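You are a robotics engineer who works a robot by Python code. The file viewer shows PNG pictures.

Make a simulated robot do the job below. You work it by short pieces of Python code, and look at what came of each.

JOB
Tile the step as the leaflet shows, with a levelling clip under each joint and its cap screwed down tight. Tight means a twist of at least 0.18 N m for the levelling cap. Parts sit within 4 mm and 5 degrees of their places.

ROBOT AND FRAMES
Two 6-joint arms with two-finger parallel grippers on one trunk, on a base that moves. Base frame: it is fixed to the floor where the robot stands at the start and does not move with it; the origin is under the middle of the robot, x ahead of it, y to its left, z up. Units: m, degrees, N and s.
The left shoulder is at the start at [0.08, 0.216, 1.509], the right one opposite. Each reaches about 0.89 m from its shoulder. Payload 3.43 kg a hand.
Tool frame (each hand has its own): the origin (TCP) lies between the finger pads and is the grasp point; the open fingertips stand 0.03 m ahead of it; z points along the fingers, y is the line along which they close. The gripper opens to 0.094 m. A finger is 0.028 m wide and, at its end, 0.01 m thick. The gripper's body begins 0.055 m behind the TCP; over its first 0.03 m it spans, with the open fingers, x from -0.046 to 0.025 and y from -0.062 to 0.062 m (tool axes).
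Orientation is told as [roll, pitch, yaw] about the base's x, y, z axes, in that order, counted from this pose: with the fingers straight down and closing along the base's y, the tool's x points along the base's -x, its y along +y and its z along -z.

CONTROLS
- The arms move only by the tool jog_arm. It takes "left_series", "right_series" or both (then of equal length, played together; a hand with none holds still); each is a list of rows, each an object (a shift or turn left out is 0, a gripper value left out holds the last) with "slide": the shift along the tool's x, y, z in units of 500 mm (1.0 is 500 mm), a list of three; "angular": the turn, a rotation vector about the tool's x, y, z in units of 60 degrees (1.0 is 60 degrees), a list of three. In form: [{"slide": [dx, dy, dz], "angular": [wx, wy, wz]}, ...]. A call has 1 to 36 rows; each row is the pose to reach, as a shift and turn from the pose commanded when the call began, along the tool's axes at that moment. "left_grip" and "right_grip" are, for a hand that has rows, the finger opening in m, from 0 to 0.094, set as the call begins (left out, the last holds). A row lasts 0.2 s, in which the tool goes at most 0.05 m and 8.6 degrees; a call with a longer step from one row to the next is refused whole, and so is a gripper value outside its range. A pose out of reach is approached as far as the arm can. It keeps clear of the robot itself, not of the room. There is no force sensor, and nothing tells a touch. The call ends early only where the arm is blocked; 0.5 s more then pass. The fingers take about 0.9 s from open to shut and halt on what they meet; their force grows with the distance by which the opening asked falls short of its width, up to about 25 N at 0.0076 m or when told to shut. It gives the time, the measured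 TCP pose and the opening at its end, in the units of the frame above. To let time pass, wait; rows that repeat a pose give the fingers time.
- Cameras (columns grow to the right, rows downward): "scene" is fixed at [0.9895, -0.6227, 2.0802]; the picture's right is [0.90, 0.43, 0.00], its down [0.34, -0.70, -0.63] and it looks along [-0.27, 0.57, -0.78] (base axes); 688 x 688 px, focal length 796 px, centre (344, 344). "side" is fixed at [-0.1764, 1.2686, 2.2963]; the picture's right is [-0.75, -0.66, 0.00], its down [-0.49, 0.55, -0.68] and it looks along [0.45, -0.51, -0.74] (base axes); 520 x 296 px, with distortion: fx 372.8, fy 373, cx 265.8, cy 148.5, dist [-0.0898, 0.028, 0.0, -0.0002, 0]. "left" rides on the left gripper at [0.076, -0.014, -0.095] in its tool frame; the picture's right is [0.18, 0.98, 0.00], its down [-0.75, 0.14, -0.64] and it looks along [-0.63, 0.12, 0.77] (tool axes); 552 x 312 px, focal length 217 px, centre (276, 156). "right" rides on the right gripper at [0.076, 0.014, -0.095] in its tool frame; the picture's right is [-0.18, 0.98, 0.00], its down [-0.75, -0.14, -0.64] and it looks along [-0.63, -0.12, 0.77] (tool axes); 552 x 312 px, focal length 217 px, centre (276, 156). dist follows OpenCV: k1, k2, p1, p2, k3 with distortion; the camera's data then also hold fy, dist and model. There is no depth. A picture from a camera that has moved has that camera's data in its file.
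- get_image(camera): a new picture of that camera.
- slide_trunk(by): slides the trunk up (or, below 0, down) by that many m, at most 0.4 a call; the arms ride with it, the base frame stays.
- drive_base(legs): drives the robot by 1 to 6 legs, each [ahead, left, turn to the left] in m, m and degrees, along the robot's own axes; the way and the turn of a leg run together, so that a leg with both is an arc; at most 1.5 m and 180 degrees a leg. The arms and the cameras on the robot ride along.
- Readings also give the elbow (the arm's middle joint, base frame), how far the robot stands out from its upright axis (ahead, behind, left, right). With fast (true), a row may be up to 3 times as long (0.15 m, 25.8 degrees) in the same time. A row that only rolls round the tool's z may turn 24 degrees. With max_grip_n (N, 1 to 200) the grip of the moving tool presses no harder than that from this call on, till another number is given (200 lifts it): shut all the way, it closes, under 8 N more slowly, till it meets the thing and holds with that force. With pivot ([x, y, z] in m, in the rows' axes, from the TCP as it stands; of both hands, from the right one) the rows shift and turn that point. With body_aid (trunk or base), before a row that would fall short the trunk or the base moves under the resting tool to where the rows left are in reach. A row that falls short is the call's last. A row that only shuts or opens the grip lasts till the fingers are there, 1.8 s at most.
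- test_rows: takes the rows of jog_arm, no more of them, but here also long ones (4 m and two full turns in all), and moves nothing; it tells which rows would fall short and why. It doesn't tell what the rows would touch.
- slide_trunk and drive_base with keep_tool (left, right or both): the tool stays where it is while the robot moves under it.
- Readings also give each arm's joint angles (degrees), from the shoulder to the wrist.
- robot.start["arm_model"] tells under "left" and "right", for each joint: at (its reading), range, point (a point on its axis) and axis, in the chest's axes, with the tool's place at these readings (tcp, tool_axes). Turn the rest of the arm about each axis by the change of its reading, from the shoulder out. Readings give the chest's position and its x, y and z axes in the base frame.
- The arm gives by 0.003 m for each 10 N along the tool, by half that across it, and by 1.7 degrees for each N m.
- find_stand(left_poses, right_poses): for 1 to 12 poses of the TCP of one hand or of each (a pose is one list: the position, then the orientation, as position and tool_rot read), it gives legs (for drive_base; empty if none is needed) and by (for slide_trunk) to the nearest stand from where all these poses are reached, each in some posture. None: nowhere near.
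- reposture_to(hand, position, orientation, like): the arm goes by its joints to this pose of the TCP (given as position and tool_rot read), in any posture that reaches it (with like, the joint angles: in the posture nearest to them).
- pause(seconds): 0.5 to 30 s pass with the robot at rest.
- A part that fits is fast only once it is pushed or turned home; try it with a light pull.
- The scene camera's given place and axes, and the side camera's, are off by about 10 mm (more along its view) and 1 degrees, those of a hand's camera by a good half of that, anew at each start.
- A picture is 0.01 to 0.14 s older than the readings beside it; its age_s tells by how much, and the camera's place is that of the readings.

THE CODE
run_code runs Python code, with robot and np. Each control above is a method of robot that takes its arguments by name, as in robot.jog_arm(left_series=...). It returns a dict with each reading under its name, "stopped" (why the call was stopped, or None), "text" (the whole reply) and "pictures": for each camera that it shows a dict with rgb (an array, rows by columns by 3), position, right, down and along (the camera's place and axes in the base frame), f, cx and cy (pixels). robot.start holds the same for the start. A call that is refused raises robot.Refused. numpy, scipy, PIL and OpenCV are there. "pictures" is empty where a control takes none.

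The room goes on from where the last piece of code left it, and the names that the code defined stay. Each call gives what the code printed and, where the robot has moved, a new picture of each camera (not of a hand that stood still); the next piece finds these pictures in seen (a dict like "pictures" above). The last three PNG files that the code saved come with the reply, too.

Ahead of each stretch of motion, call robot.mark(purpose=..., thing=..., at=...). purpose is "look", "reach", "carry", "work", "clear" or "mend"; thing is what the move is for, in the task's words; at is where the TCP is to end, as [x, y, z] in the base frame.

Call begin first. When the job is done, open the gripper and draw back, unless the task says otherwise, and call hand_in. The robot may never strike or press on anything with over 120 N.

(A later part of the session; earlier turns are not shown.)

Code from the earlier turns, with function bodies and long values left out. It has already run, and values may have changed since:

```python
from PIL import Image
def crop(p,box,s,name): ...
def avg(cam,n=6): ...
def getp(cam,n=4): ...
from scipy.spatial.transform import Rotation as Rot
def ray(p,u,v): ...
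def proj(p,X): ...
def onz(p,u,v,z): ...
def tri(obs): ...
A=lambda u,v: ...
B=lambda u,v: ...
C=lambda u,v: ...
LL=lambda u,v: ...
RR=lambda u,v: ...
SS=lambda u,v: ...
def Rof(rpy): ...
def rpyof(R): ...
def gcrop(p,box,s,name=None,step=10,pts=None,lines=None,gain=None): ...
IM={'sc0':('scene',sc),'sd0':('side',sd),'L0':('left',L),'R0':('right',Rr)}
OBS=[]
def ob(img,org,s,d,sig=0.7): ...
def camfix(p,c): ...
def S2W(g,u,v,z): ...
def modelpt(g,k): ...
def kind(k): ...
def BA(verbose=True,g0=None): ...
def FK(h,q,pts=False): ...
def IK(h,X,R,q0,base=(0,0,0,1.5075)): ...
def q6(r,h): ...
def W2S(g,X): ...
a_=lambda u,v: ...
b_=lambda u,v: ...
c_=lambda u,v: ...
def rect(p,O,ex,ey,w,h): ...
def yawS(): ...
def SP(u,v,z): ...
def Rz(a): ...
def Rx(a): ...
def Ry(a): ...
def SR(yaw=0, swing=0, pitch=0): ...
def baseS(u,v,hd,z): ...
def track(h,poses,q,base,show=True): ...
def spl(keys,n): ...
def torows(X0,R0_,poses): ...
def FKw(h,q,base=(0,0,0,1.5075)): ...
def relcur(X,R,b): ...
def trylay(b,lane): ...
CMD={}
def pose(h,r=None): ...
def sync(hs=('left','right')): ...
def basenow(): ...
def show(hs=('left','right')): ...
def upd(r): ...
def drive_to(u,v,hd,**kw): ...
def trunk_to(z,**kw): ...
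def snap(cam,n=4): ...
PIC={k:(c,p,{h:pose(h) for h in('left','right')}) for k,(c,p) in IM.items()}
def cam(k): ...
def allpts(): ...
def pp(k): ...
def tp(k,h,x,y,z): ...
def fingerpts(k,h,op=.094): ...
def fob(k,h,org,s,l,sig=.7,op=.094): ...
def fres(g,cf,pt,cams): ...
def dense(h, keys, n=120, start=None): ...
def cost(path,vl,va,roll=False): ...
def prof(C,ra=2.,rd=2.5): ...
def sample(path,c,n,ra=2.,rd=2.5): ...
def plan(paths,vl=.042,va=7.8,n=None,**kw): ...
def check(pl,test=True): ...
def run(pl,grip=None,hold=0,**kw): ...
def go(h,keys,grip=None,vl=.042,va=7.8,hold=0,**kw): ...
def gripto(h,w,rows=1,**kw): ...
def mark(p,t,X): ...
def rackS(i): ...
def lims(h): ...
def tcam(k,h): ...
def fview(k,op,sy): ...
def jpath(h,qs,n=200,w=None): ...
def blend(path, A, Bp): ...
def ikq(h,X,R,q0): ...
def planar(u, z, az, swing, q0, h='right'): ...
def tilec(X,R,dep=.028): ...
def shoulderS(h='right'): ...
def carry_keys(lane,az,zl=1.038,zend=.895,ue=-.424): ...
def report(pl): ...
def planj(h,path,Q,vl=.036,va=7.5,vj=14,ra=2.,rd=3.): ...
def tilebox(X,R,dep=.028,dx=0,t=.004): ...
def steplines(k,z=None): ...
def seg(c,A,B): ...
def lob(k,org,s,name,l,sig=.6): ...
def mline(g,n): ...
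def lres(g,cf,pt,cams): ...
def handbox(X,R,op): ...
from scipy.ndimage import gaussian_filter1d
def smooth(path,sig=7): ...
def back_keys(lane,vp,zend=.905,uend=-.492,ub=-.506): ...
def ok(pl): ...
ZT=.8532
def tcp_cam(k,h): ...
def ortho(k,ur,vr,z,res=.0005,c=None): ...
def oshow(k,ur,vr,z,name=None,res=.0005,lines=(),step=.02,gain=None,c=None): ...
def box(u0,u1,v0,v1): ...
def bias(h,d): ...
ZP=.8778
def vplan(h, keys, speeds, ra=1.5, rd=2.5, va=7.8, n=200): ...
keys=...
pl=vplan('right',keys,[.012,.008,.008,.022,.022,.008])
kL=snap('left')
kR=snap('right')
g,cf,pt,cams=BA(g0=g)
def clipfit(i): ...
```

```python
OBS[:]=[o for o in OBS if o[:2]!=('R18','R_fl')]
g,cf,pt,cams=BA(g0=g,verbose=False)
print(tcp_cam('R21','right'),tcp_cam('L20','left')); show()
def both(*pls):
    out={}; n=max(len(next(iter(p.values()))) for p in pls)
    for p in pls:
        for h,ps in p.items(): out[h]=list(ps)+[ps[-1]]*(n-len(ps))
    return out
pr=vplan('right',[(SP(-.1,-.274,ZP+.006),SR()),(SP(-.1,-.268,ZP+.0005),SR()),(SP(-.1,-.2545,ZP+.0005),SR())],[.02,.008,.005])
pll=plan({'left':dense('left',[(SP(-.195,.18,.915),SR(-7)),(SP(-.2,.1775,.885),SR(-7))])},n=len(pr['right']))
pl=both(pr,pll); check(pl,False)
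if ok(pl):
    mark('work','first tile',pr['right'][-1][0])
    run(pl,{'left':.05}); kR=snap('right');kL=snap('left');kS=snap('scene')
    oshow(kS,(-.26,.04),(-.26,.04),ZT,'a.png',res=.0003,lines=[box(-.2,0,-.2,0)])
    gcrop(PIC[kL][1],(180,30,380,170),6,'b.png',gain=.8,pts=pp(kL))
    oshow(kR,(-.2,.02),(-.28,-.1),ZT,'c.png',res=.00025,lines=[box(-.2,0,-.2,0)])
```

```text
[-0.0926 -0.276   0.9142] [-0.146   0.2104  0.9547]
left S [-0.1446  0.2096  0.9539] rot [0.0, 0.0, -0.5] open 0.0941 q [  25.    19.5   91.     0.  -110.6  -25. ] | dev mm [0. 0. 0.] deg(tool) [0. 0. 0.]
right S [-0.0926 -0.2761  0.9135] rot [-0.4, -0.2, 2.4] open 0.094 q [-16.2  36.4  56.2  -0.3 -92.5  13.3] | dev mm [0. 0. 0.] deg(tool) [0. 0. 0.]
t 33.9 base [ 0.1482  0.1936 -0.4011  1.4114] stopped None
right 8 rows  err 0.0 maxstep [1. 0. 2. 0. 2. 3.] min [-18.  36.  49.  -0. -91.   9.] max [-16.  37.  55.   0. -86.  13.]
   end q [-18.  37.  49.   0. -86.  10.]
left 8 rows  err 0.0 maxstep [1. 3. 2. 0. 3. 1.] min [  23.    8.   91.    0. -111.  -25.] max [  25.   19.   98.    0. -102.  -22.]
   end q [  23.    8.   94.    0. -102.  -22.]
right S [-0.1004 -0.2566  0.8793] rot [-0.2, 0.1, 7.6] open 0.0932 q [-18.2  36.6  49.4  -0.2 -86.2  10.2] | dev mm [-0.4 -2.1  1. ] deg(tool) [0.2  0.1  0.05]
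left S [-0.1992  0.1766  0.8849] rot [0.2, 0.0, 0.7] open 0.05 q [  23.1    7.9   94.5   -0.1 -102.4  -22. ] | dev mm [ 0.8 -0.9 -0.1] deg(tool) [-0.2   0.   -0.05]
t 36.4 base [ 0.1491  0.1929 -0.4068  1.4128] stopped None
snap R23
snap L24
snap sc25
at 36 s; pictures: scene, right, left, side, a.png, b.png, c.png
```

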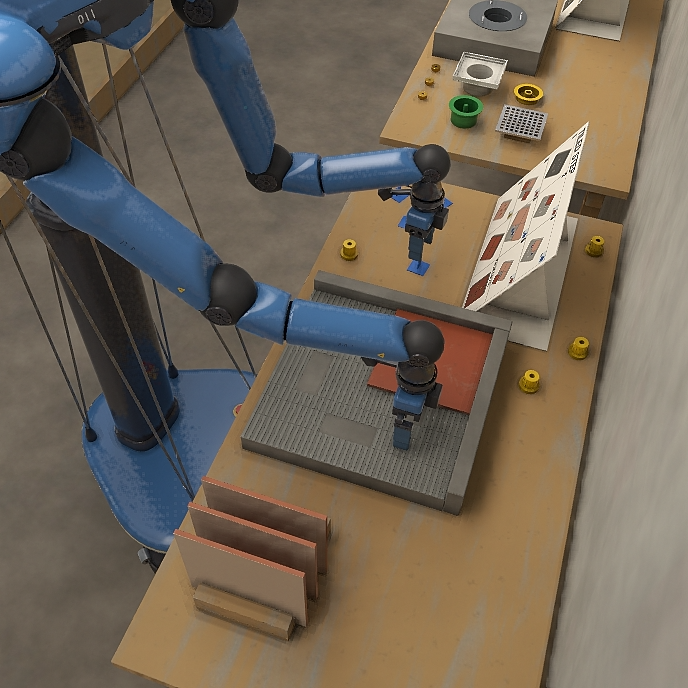

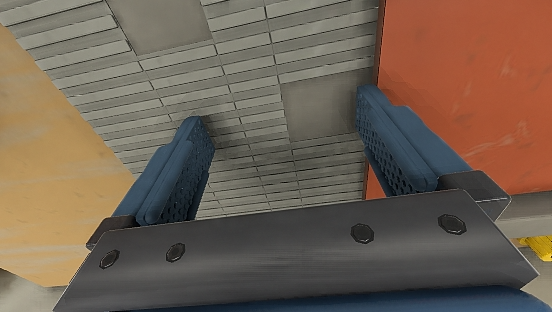

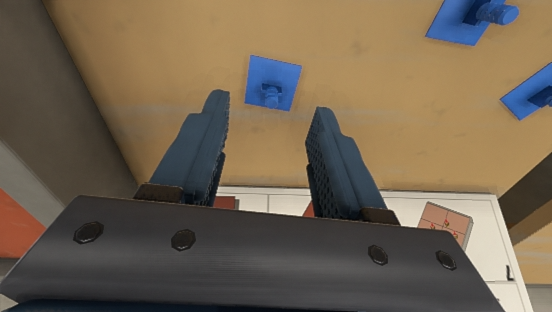

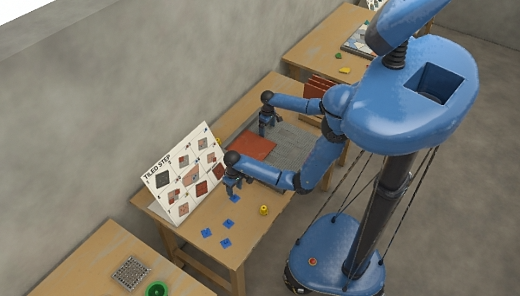

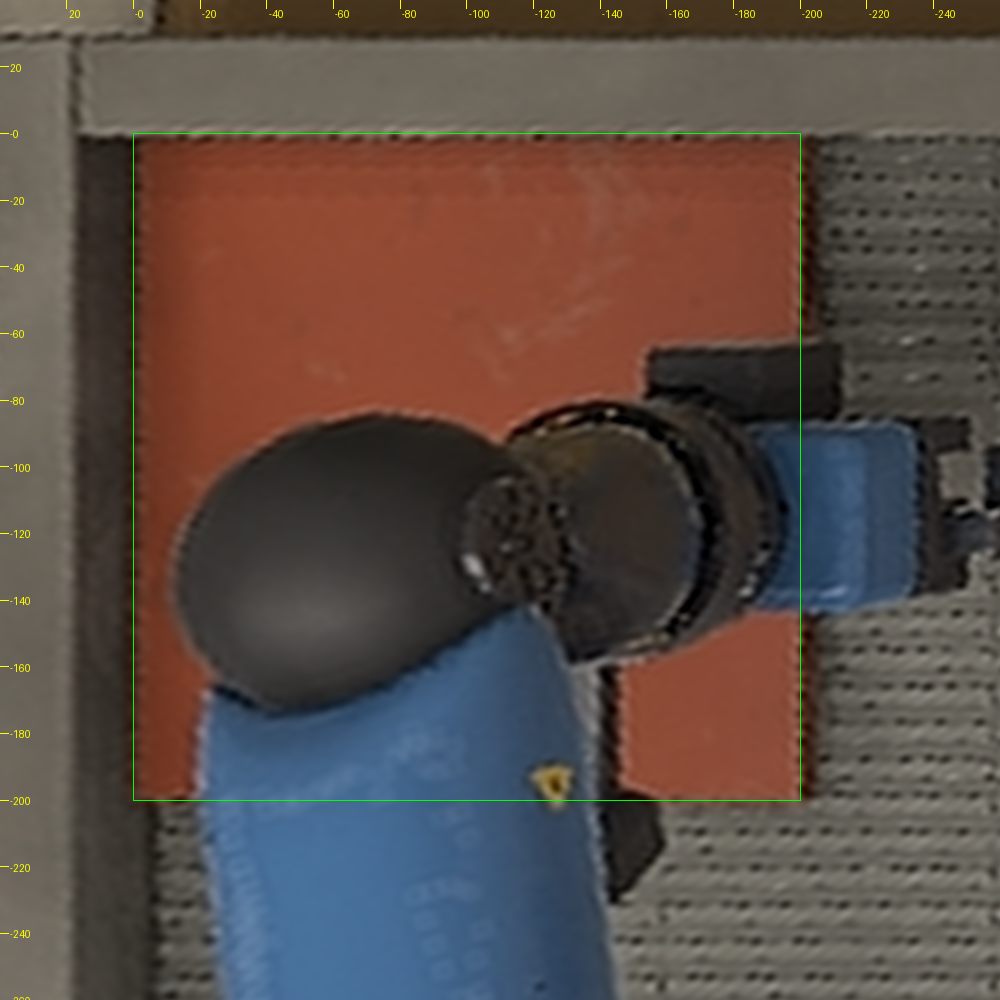

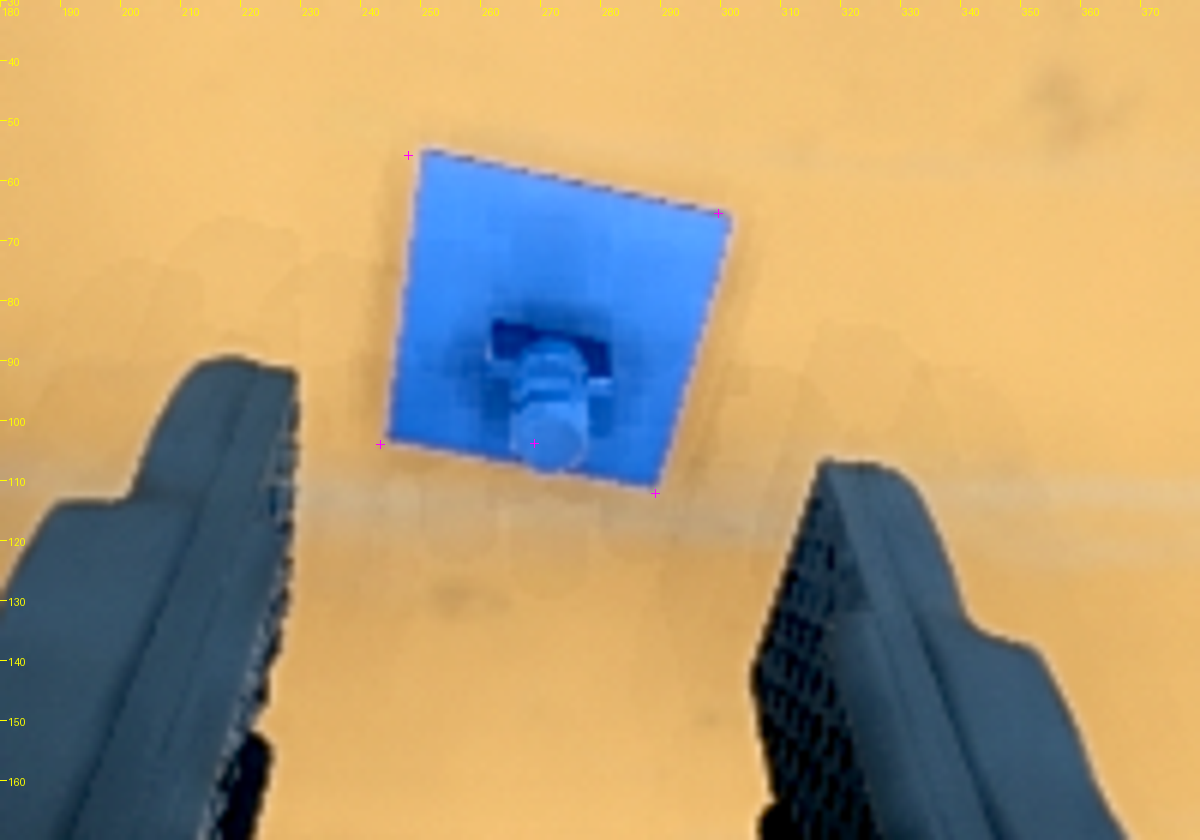

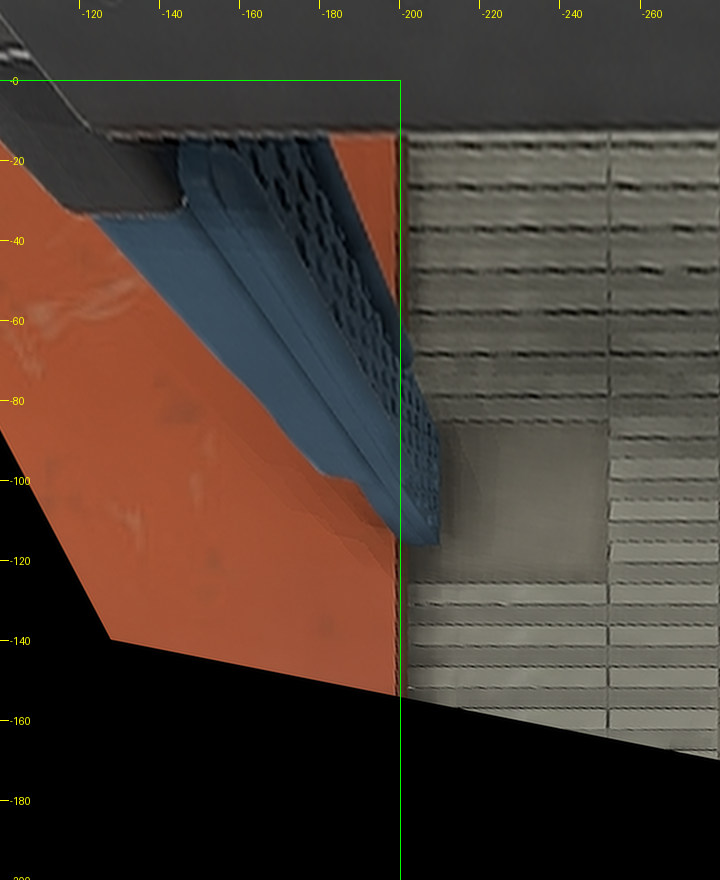

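```python
IM['L24']=PIC['L24'][:2]
ob('L24',(180,30),6,{'t_c4b':(423,149),'t_c4c':(734,215),'t_c4d':(656,489),'t_c4a':(386,440),'c4t':(551,438)},.4)
ob('L24',(0,0),1,{'t_c3a':(425,37.5),'t_c3d':(474.5,45.5)},.8)
fob('L24','left',(180,30),6,[(1,-1,0,298,372),(1,1,0,820,461),(-1,1,0,750,680)],.5,.05)
g,cf,pt,cams=BA(g0=g)
clipfit(4)
c=cam('L24');zt=g['zt']
def inS(k,org,s,l,z): return np.array([W2S(g,onz(cam(k),org[0]+u/s,org[1]+v/s,z)) for u,v in l])
print(inS('L24',(180,30),6,[(423,149),(734,215),(656,489),(386,440)],zt+.001))
print(inS('L24',(180,30),6,[(551,438),(513,432),(589,444)],zt+.031))
for z in(.010,.012,.014): print(z,inS('L24',(180,30),6,[(490,368),(611,387)],zt+z))
print(inS('L24',(180,30),6,[(491,321),(610,342)],zt+.0015))
print(tcp_cam('L24','left'),W2S(g,CMD['left'][0]))
# mid point between finger tips as the camera sees it
q=tcam('L24','left')
for u,v in[(298,372),(820,461),(750,680)]: print(onz(q,180+u/6,30+v/6,g['fz']))
```

```text
rms 0.6277139832780976
{'x0': (0.8257, 0.001), 'y0': (0.4164, 0.0007), 'yaw': (0.1336, 0.0015), 'zt': (0.8023, 0.0005), 'hb': (0.0425, 0.0004), 'hk': (0.0719, 0.0007), 'wk': (0.0287, 0.0005), 'su': (0.382, 0.0009), 'sv': (0.3823, 0.0008), 'Nn': (-0.3259, 0.001), 'Nf': (-0.283, 0.001), 'Nl': (-0.1531, 0.0007), 'Nr': (-0.2522, 0.0009), 'Fn': (-0.122, 0.001), 'Ff': (-0.0794, 0.001), 'Fl': (-0.1536, 0.0014), 'Fr': (-0.2527, 0.0008), 'Ln': (-0.2524, 0.0009), 'Lf': (-0.1516, 0.0011), 'Ll': (-0.0795, 0.0007), 'Lr': (-0.1228, 0.0007), 'Rn': (-0.2527, 0.0009), 'Rf': (-0.1531, 0.0009), 'Rl': (-0.2834, 0.0009), 'Rr': (-0.3261, 0.0008), 'rx': (0.5458, 0.0007), 'ry': (-0.1399, 0.0008), 'ryaw': (0.1318, 0.0032), 'T': (0.1988, 0.0007), 'pitch': (0.0462, 0.0003), 'rz': (0.0122, 0.0011), 'hcap': (0.0336, 0.0017), 'hclip': (0.0311, 0.0005), 'fw':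 (0.0138, 0.0001), 'fy': (0.0013, 0.0002), 'fz': (0.0283, 0.0006), 'ft': (0.0076, 0.0009), 'tf': (-0.4226, 0.001)}
scene [ 1.1612  3.4335 -0.3999] [-0.3457  0.1855 -1.1321]
side [ 1.1072  1.5554 -4.966 ] [ 0.1132  0.9292 -0.2852]
left [ 2.6489  1.5941 10.3414] [-0.27    0.5289  0.6643]
right [-2.5163 -0.1141  6.3806] [ 0.0948 -0.3612  0.4179]
  out ('sc0', 'N_fl') [1.0832 1.8482]
  out ('R4', 'R_nr') [1.9863 0.2018]
4 [-0.1999  0.1775  0.8023] top [-0.2001  0.1775  0.8334] b-a 0.0399 -8.4 b-c 0.04 81.8
[[-0.2231  0.1615  0.8033]
 [-0.2173  0.2008  0.8033]
 [-0.1781  0.1948  0.8033]
 [-0.1839  0.1557  0.8033]]
[[-0.2003  0.1783  0.8333]
 [-0.2009  0.1738  0.8333]
 [-0.1998  0.1828  0.8333]]
0.01 [[-0.1993  0.1705  0.8123]
 [-0.1975  0.1863  0.8123]]
0.012 [[-0.2002  0.1705  0.8143]
 [-0.1984  0.1862  0.8143]]
0.014 [[-0.2011  0.1706  0.8163]
 [-0.1993  0.186   0.8163]]
[[-0.2021  0.1703  0.8038]
 [-0.2001  0.1863  0.8038]]
[-0.2009  0.1771  0.8849] [-0.2     0.1773  0.885 ]
[ 0.0154 -0.025   0.0283]
[0.0151 0.0263 0.0283]
[-0.0124  0.0266  0.0283]
at 36 s; pictures: none, as the robot has not moved
```

```python
STA=(-.84,-.03,-3); STB=(-.70,-.13,-8)
def viabase(X,R,frm):
    # pose that becomes (X,R) once the base has gone from where it is to stand frm
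    a=baseS(*frm,0);b=basenow(); D=Rz(b[2]-a[2])
    return D@(X-[a[0],a[1],0])+[b[0],b[1],0],D@R
c2=rackS(2);print(c2)
Xp,Rp=viabase(SP(c2[0],c2[1],1.062),SR(0,0,2),STA);print(W2S(g,Xp))
pr=plan({'right':dense('right',[(SP(-.102,-.272,.90),SR()),(SP(-.105,-.40,1.02),SR(-2,0,4)),(SP(-.115,-.53,1.062),SR(-4,0,5)),(Xp,Rp)])})
ZC=.848
pll=vplan('left',[(SP(-.2005,.1781,.868),SR(-8.4)),(SP(-.2005,.1781,ZC),SR(-8.4))],[.012,.01])
pl=both(pr,pll); check(pl,False)
if ok(pl):
    mark('reach','first levelling clip',pll['left'][-1][0])
    run(pl,{'left':.026})
    gripto('left',0,max_grip_n=15); kL=snap('left')
    gcrop(PIC[kL][1],(200,50,350,190),7,'a.png',gain=.8)
```

```text
[-0.2522 -0.5604  1.0133]
[-0.1616 -0.7115  1.062 ]
right 15 rows  err 0.0 maxstep [4. 2. 8. 0. 6. 4.] min [ -18.   32.   51.   -0. -114.  -31.] max [ 28.  47.  82.   1. -88.  10.]
   end q [  28.   47.   64.    1. -109.  -31.]
left 15 rows  err 0.0 maxstep [0. 0. 2. 0. 2. 1.] min [  23.    8.   88.    0. -102.  -24.] max [ 23.   8.  94.   0. -96. -23.]
   end q [ 23.   8.  88.   0. -96. -24.]
right S [-0.1603 -0.7122  1.0615] rot [0.1, -2.2, 2.5] open 0.0941 q [  28.3   46.8   63.7    1.3 -108.7  -30.8] | dev mm [ 1.3 -0.6 -0.5] deg(tool) [-0.1  -0.2   0.09]
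left S [-0.2016  0.1774  0.8477] rot [0.0, 0.1, -0.8] open 0.0256 q [ 23.2   7.6  88.5  -0.1 -96.1 -23.4] | dev mm [-1.1 -0.7 -0.3] deg(tool) [-0.    0.1   0.05]
t 40.4 base [ 0.1497  0.1929 -0.4068  1.4117] stopped None
left S [-0.2     0.1771  0.8488] rot [0.0, 0.2, -0.8] open 0.0081 q [ 23.1   7.7  88.3  -0.1 -96.  -23.4] | dev mm [ 0.5 -1.   0.8] deg(tool) [-0.    0.2   0.05]
t 41.8 base [ 0.1497  0.1929 -0.4068  1.4117] stopped None
snap L26
at 42 s; pictures: scene, right, left, side, a.png
```

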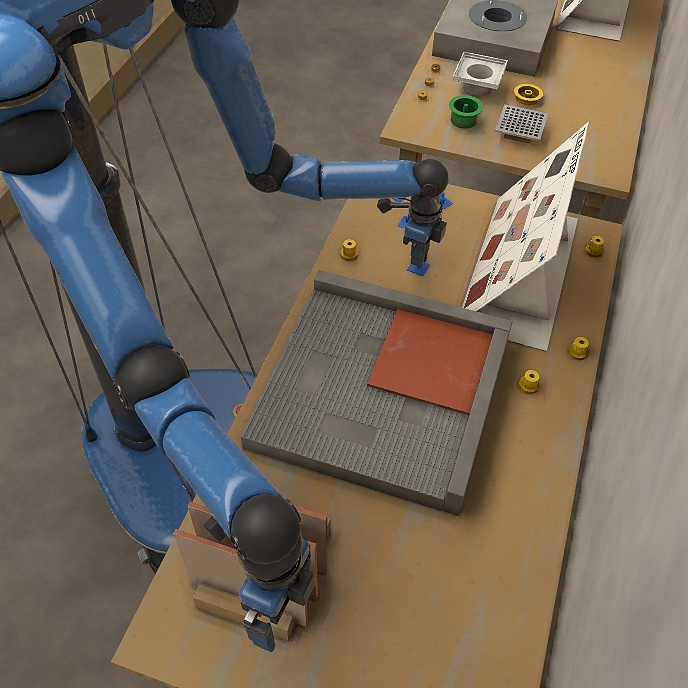

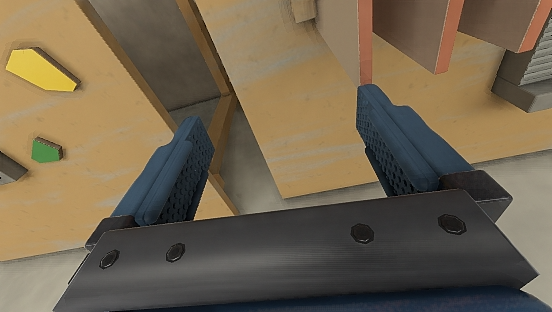

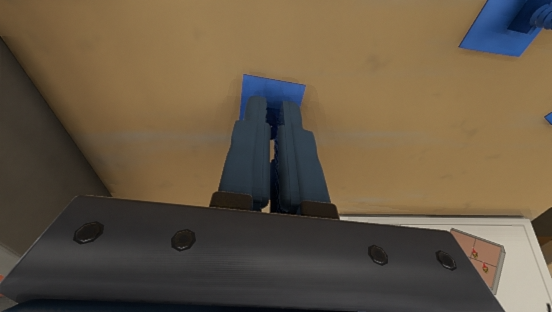

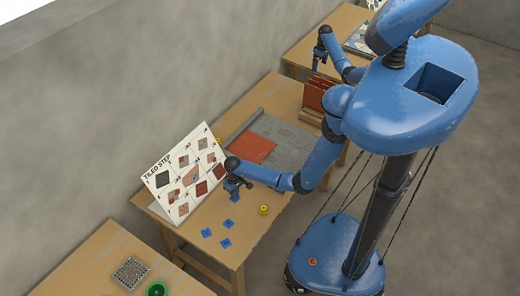

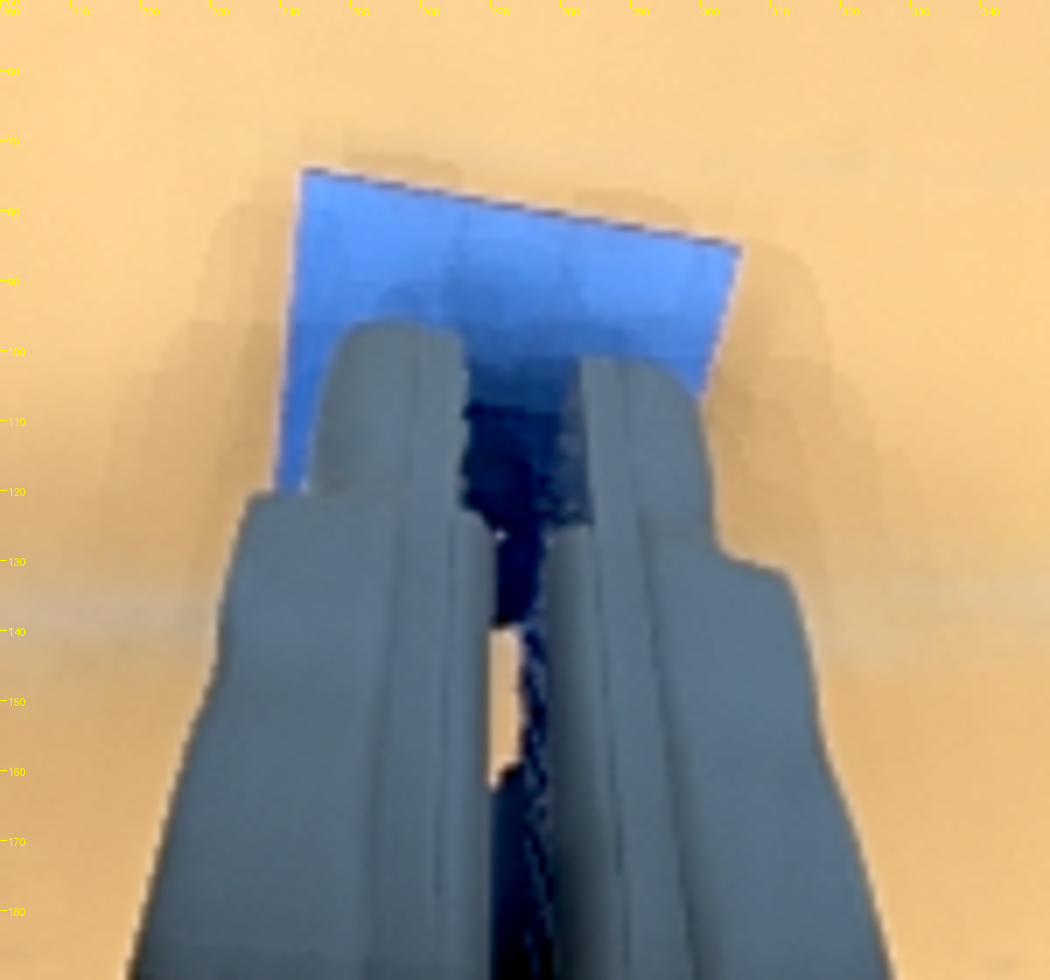

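```python
def footT(k,org,s,l,z=.0447,h='left'):
    q=tcam(k,h); P_=np.array([onz(q,org[0]+u/s,org[1]+v/s,z) for u,v in l]); d=P_[1]-P_[0]
    print('foot in tool',P_.round(4).tolist(),'len %.4f ang %.2f'%(np.linalg.norm(d),np.degrees(np.arctan2(-d[0],d[1]))),'mid',P_.mean(0)); return P_
footT('L26',(200,50),7,[(303,169),(742,246)])
ZF=g['zt']+.040; HC=ZC-g['zt']; print(ZF,HC)
keys=[(SP(-.2015,.176,.875),SR(-8.4)),(SP(-.21,.11,.934),SR(-6)),(SP(-.22,-.02,.936),SR(-2)),(SP(-.2255,-.092,.915),SR()),(SP(-.2265,-.1012,ZF+HC+.010),SR())]
pl=vplan('left',keys,[.025,.04,.04,.035,.015])
for X,R in pl['left']: print(W2S(g,X).round(3),end=' ')
check(pl,False)
if ok(pl):
    mark('carry','first levelling clip',SP(-.2015,-.1012,ZF+HC))
    run(pl); kL=snap('left')
    gcrop(PIC[kL][1],(180,30,370,170),6,'a.png',gain=.8,lines=steplines(kL))
    oshow(kL,(-.28,-.18),(-.15,-.05),.844,'b.png',res=.00011,step=.01,gain=.8)
```

```text
foot in tool [[0.0196, -0.0191, 0.0447], [0.0197, 0.0205, 0.0447]] len 0.0397 ang -0.21 mid [0.0197 0.0007 0.0447]
0.8423248689908852 0.0456751310091148
[-0.201  0.178  0.856] [-0.202  0.175  0.878] [-0.204  0.156  0.908] [-0.208  0.126  0.93 ] [-0.212  0.09   0.935] [-0.215  0.054  0.935] [-0.217  0.017  0.936] [-0.22  -0.02   0.936] [-0.222 -0.052  0.932] [-0.225 -0.082  0.921] [-0.226 -0.097  0.908] [-0.226 -0.1    0.901] [-0.226 -0.101  0.898] left 13 rows  err 0.0 maxstep [6. 1. 6. 0. 6. 7.] min [ -17.    5.   90.    0. -112.  -24.] max [ 23.   8. 107.   0. -97.  25.]
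   end q [ -17.    8.   97.    0. -105.   25.]
left S [-0.2269 -0.1026  0.8978] rot [0.2, 0.0, 7.7] open 0.0081 q [ -17.5    8.2   96.7   -0.2 -105.    25.6] | dev mm [-0.4 -1.4 -0.2] deg(tool) [-0.2   0.   -0.05]
t 44.7 base [ 0.1496  0.1929 -0.4068  1.4117] stopped None
snap L27
at 45 s; pictures: scene, left, side, a.png, b.png
```

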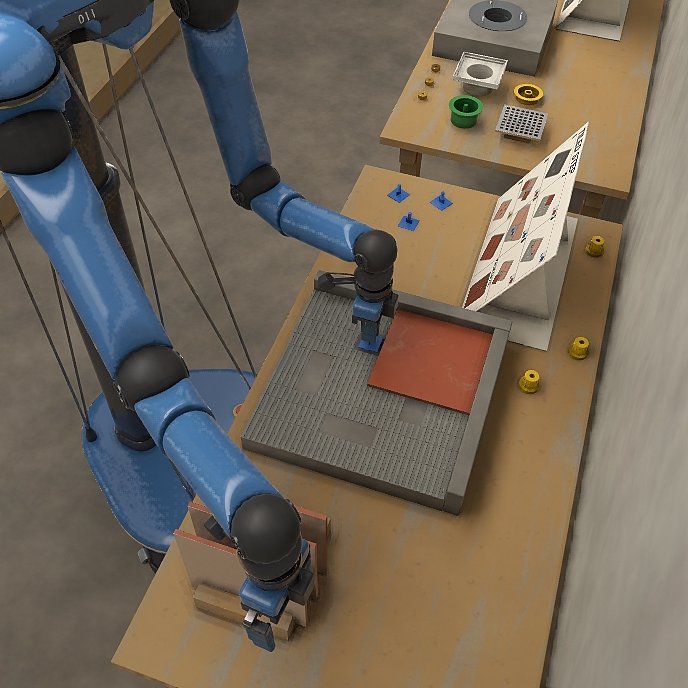

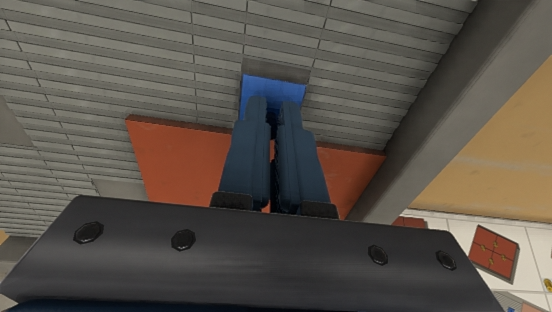

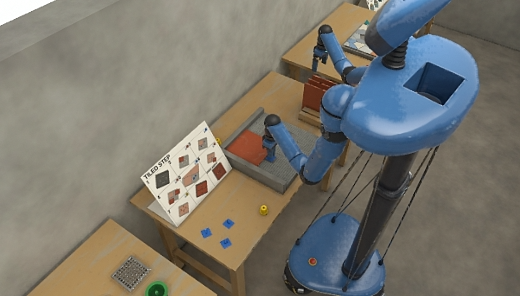

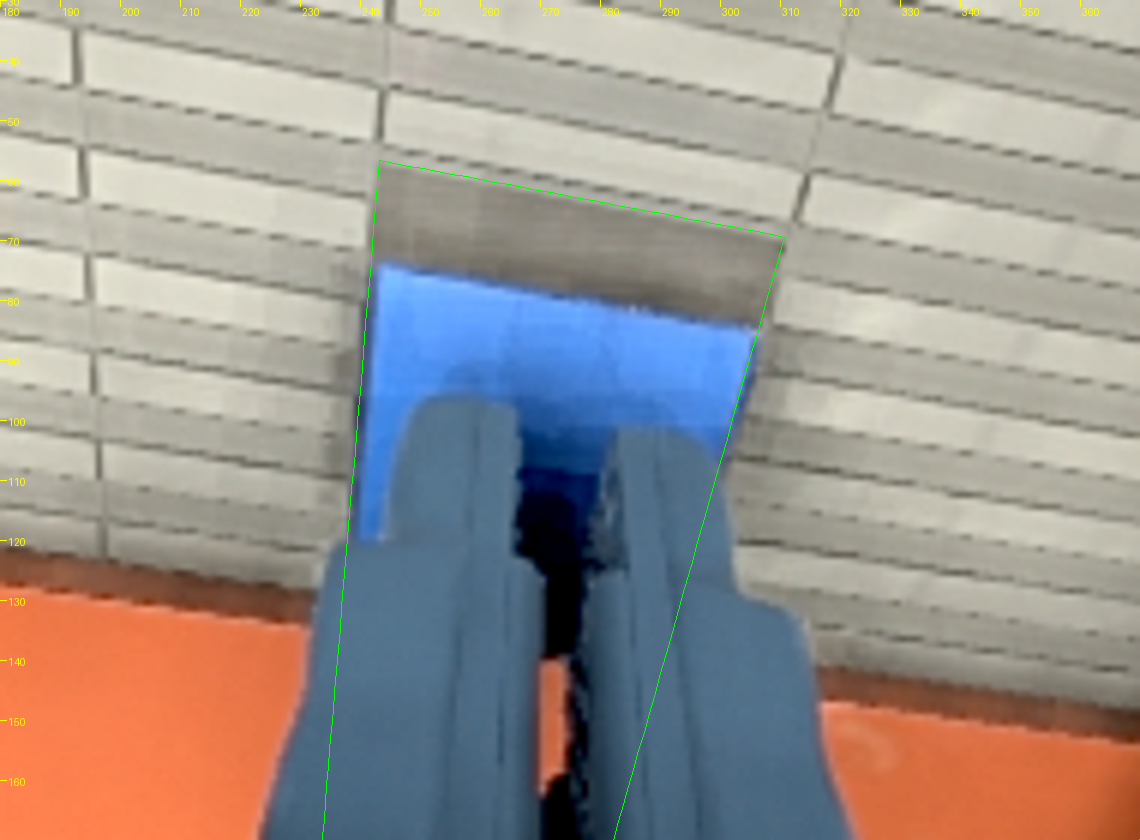

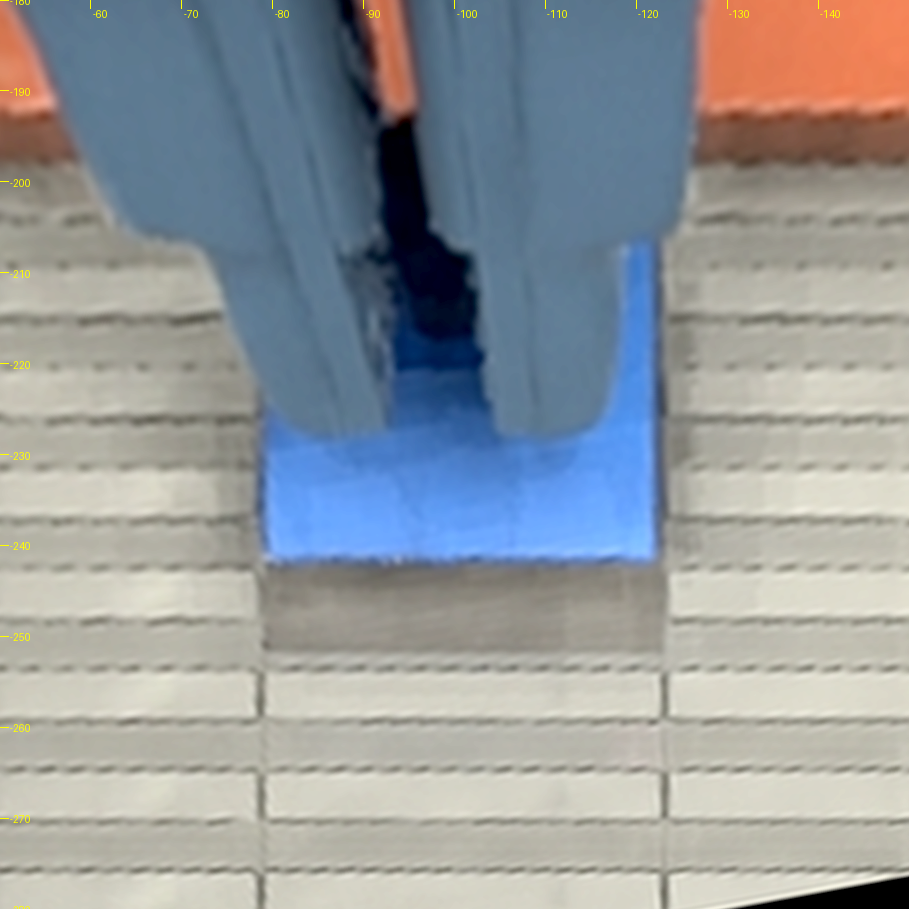

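```python
ZS=ZF+HC-.0008
pl=vplan('left',[(SP(-.2265,-.1008,ZS+.002),SR()),(SP(-.2255,-.1008,ZS),SR()),(SP(-.216,-.1008,ZS),SR())],[.006,.003,.005])
run(pl); kL=snap('left');kS=snap('scene')
gcrop(PIC[kL][1],(180,30,370,170),6,'a.png',gain=.8,lines=steplines(kL))
gcrop(PIC[kS][1],(335,305,415,375),12,'b.png',gain=.8)
```

```text
left S [-0.2169 -0.1016  0.8909] rot [0.1, 0.1, 7.5] open 0.0081 q [ -16.9    9.4   93.5   -0.1 -103.1   24.9] | dev mm [-0.9 -0.8  3.7] deg(tool) [-0.1   0.1   0.15]
t 46.3 base [ 0.1486  0.1928 -0.4011  1.4114] stopped None
snap L28
snap sc29
at 46 s; pictures: scene, left, side, a.png, b.png
```

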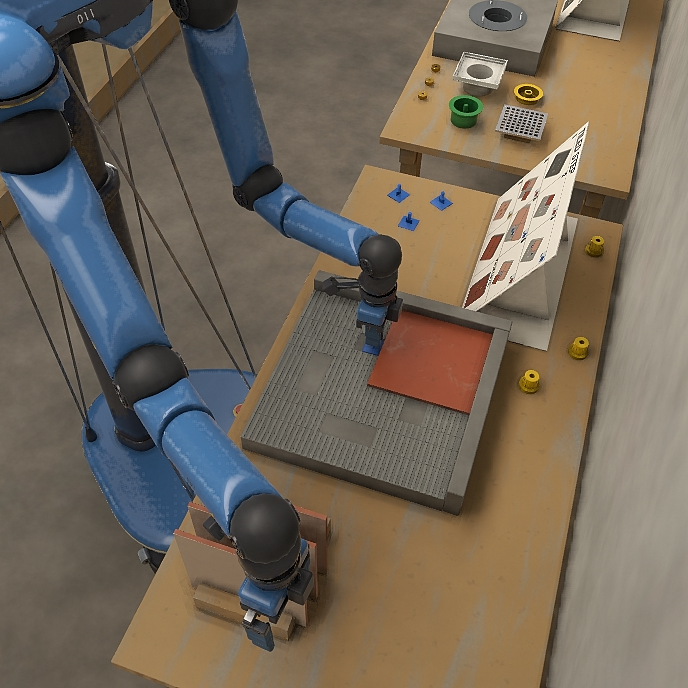

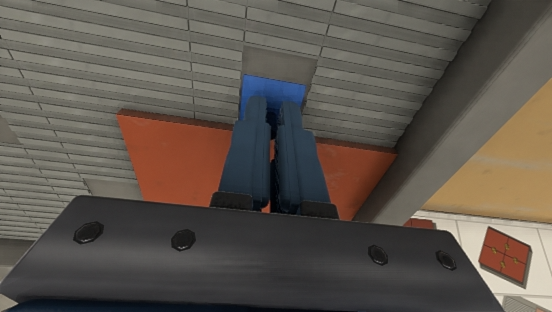

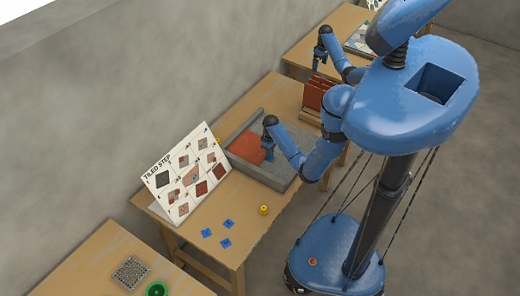

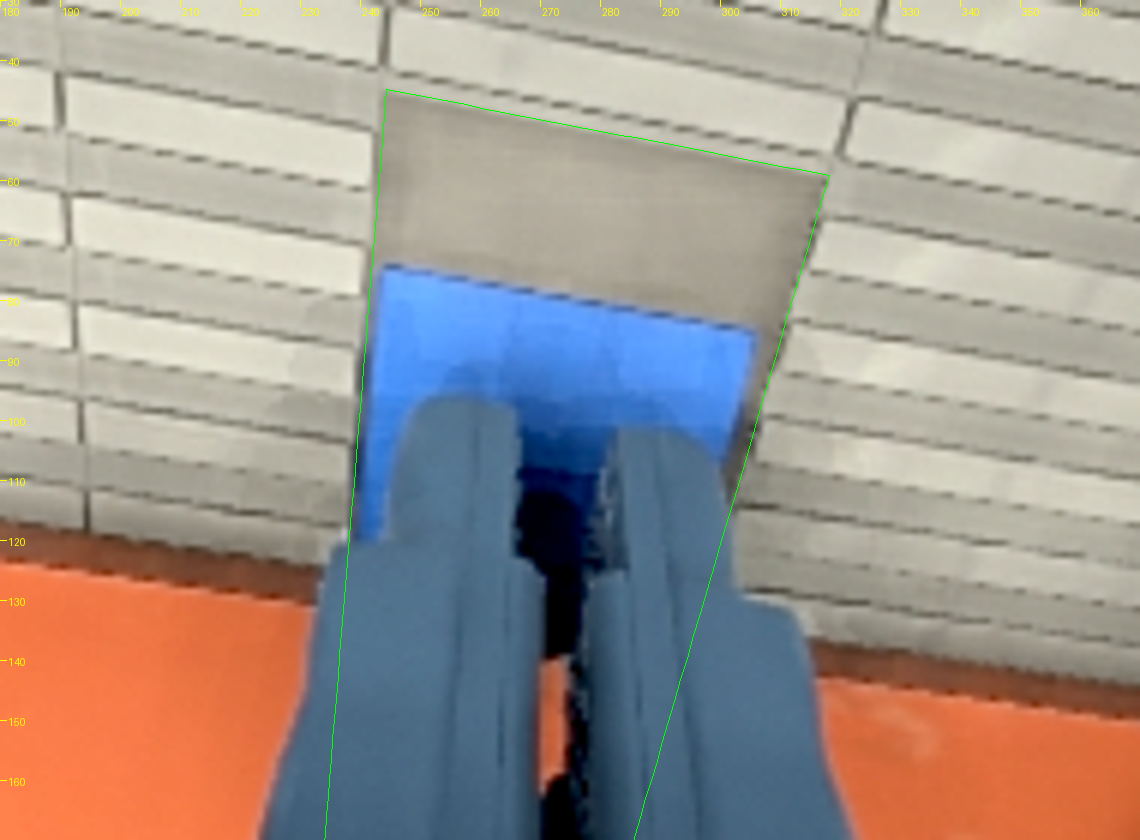

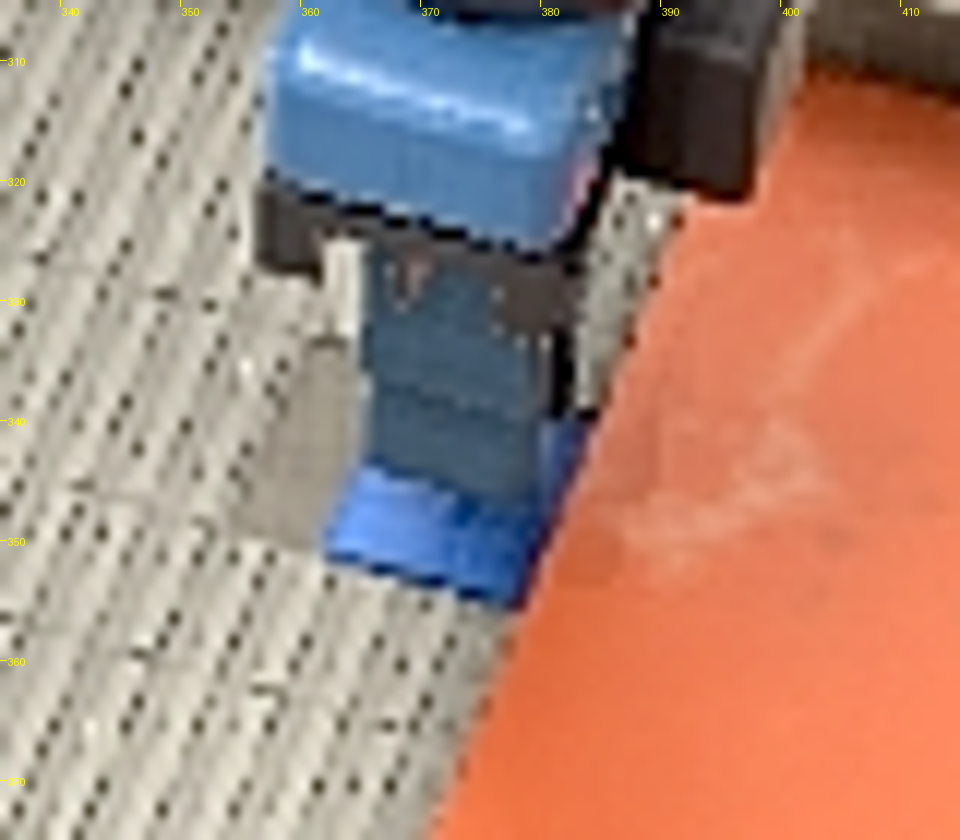

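```python
print(tcp_cam('L28','left'),tcp_cam('L27','left'),tcp_cam('L26','left'))
ims=[gcrop(PIC[k][1],b,10,gain=.7,step=5) for k,b in(('L28',(105,100,145,130)),('L28',(375,135,415,165)),('L28',(60,170,150,200)))]
Image.fromarray(np.hstack([np.array(i) for i in ims])).save('a.png')
gcrop(PIC['L28'][1],(225,40,330,130),11,'b.png',gain=.6,step=5)
```

```text
[-0.2172 -0.1024  0.8898] [-0.2262 -0.1017  0.8981] [-0.201   0.1776  0.8489]
at 46 s; pictures: a.png, b.png
```

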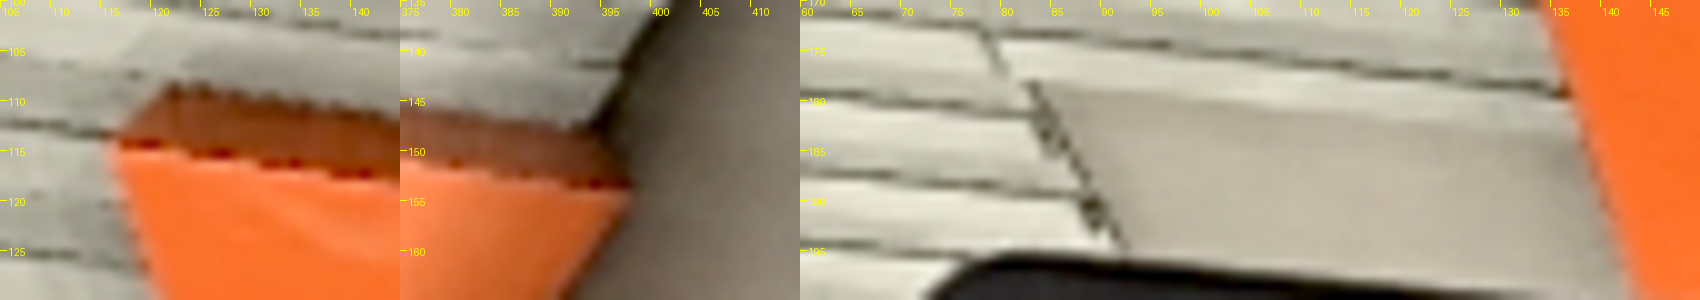

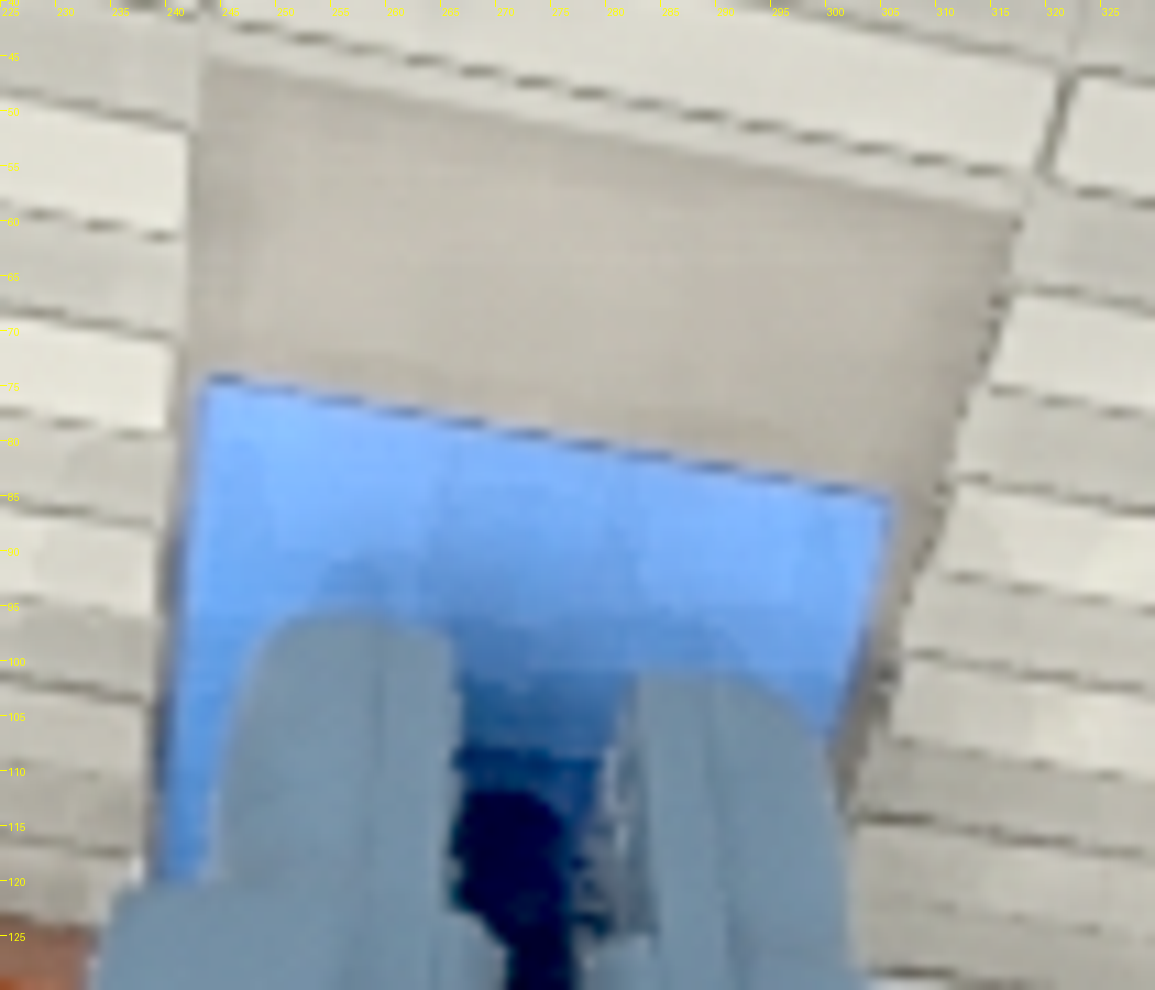

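```python
c=cam('L28')
for nm,a,b in(('top',(115.5,114.2),(398.5,153.8)),('bot',(122,108.2),(393.5,148))):
    for z in(.844,.846,.852,.854):
        A=W2S(g,onz(c,*a,z));B=W2S(g,onz(c,*b,z));print(nm,z,A,B,np.linalg.norm(A-B).round(4))
for z in(.8435,.845):
    P_=inS('L28',(225,40),11,[(203,372),(897,494)],z);print(P_,np.linalg.norm(P_[0]-P_[1]))
```

```text
top 0.844 [-0.1928 -0.2063  0.844 ] [-0.1935  0.0077  0.844 ] 0.2141
top 0.846 [-0.1942 -0.205   0.846 ] [-0.1949  0.0059  0.846 ] 0.2109
top 0.852 [-0.1983 -0.2008  0.852 ] [-0.199   0.0005  0.852 ] 0.2013
top 0.854 [-0.1997 -0.1994  0.854 ] [-0.2003 -0.0013  0.854 ] 0.1982
bot 0.844 [-0.1984 -0.2008  0.844 ] [-0.1983  0.0005  0.844 ] 0.2012
bot 0.846 [-0.1997 -0.1995  0.846 ] [-0.1996 -0.0012  0.846 ] 0.1983
bot 0.852 [-0.2036 -0.1956  0.852 ] [-0.2035 -0.0063  0.852 ] 0.1893
bot 0.854 [-0.2049 -0.1943  0.854 ] [-0.2048 -0.008   0.854 ] 0.1863
[[-0.2357 -0.1221  0.8435]
 [-0.2358 -0.0818  0.8435]] 0.04030321310948128
[[-0.2363 -0.122   0.845 ]
 [-0.2363 -0.0821  0.845 ]] 0.039856006579955486
at 46 s; pictures: none, as the robot has not moved
```

```python
ZS=ZS+.0013
pl=vplan('left',[(SP(-.212,-.1005,ZS),SR()),(SP(-.1993,-.1003,ZS),SR())],[.006,.005])
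run(pl); kL=snap('left')
gcrop(PIC[kL][1],(225,20,330,140),9,'a.png',gain=.6,step=5)
print(tcp_cam(kL,'left'))
```

```text
left S [-0.2016 -0.1008  0.8904] rot [0.1, 0.4, 7.7] open 0.0081 q [ -15.8   11.7   90.5    0.  -102.6   23.9] | dev mm [-2.3 -0.5  1.9] deg(tool) [-0.1   0.4  -0.05]
t 47.8 base [ 0.1484  0.1927 -0.4068  1.4115] stopped None
snap L30
[-0.2021 -0.1     0.8917]
at 48 s; pictures: scene, left, side, a.png
```

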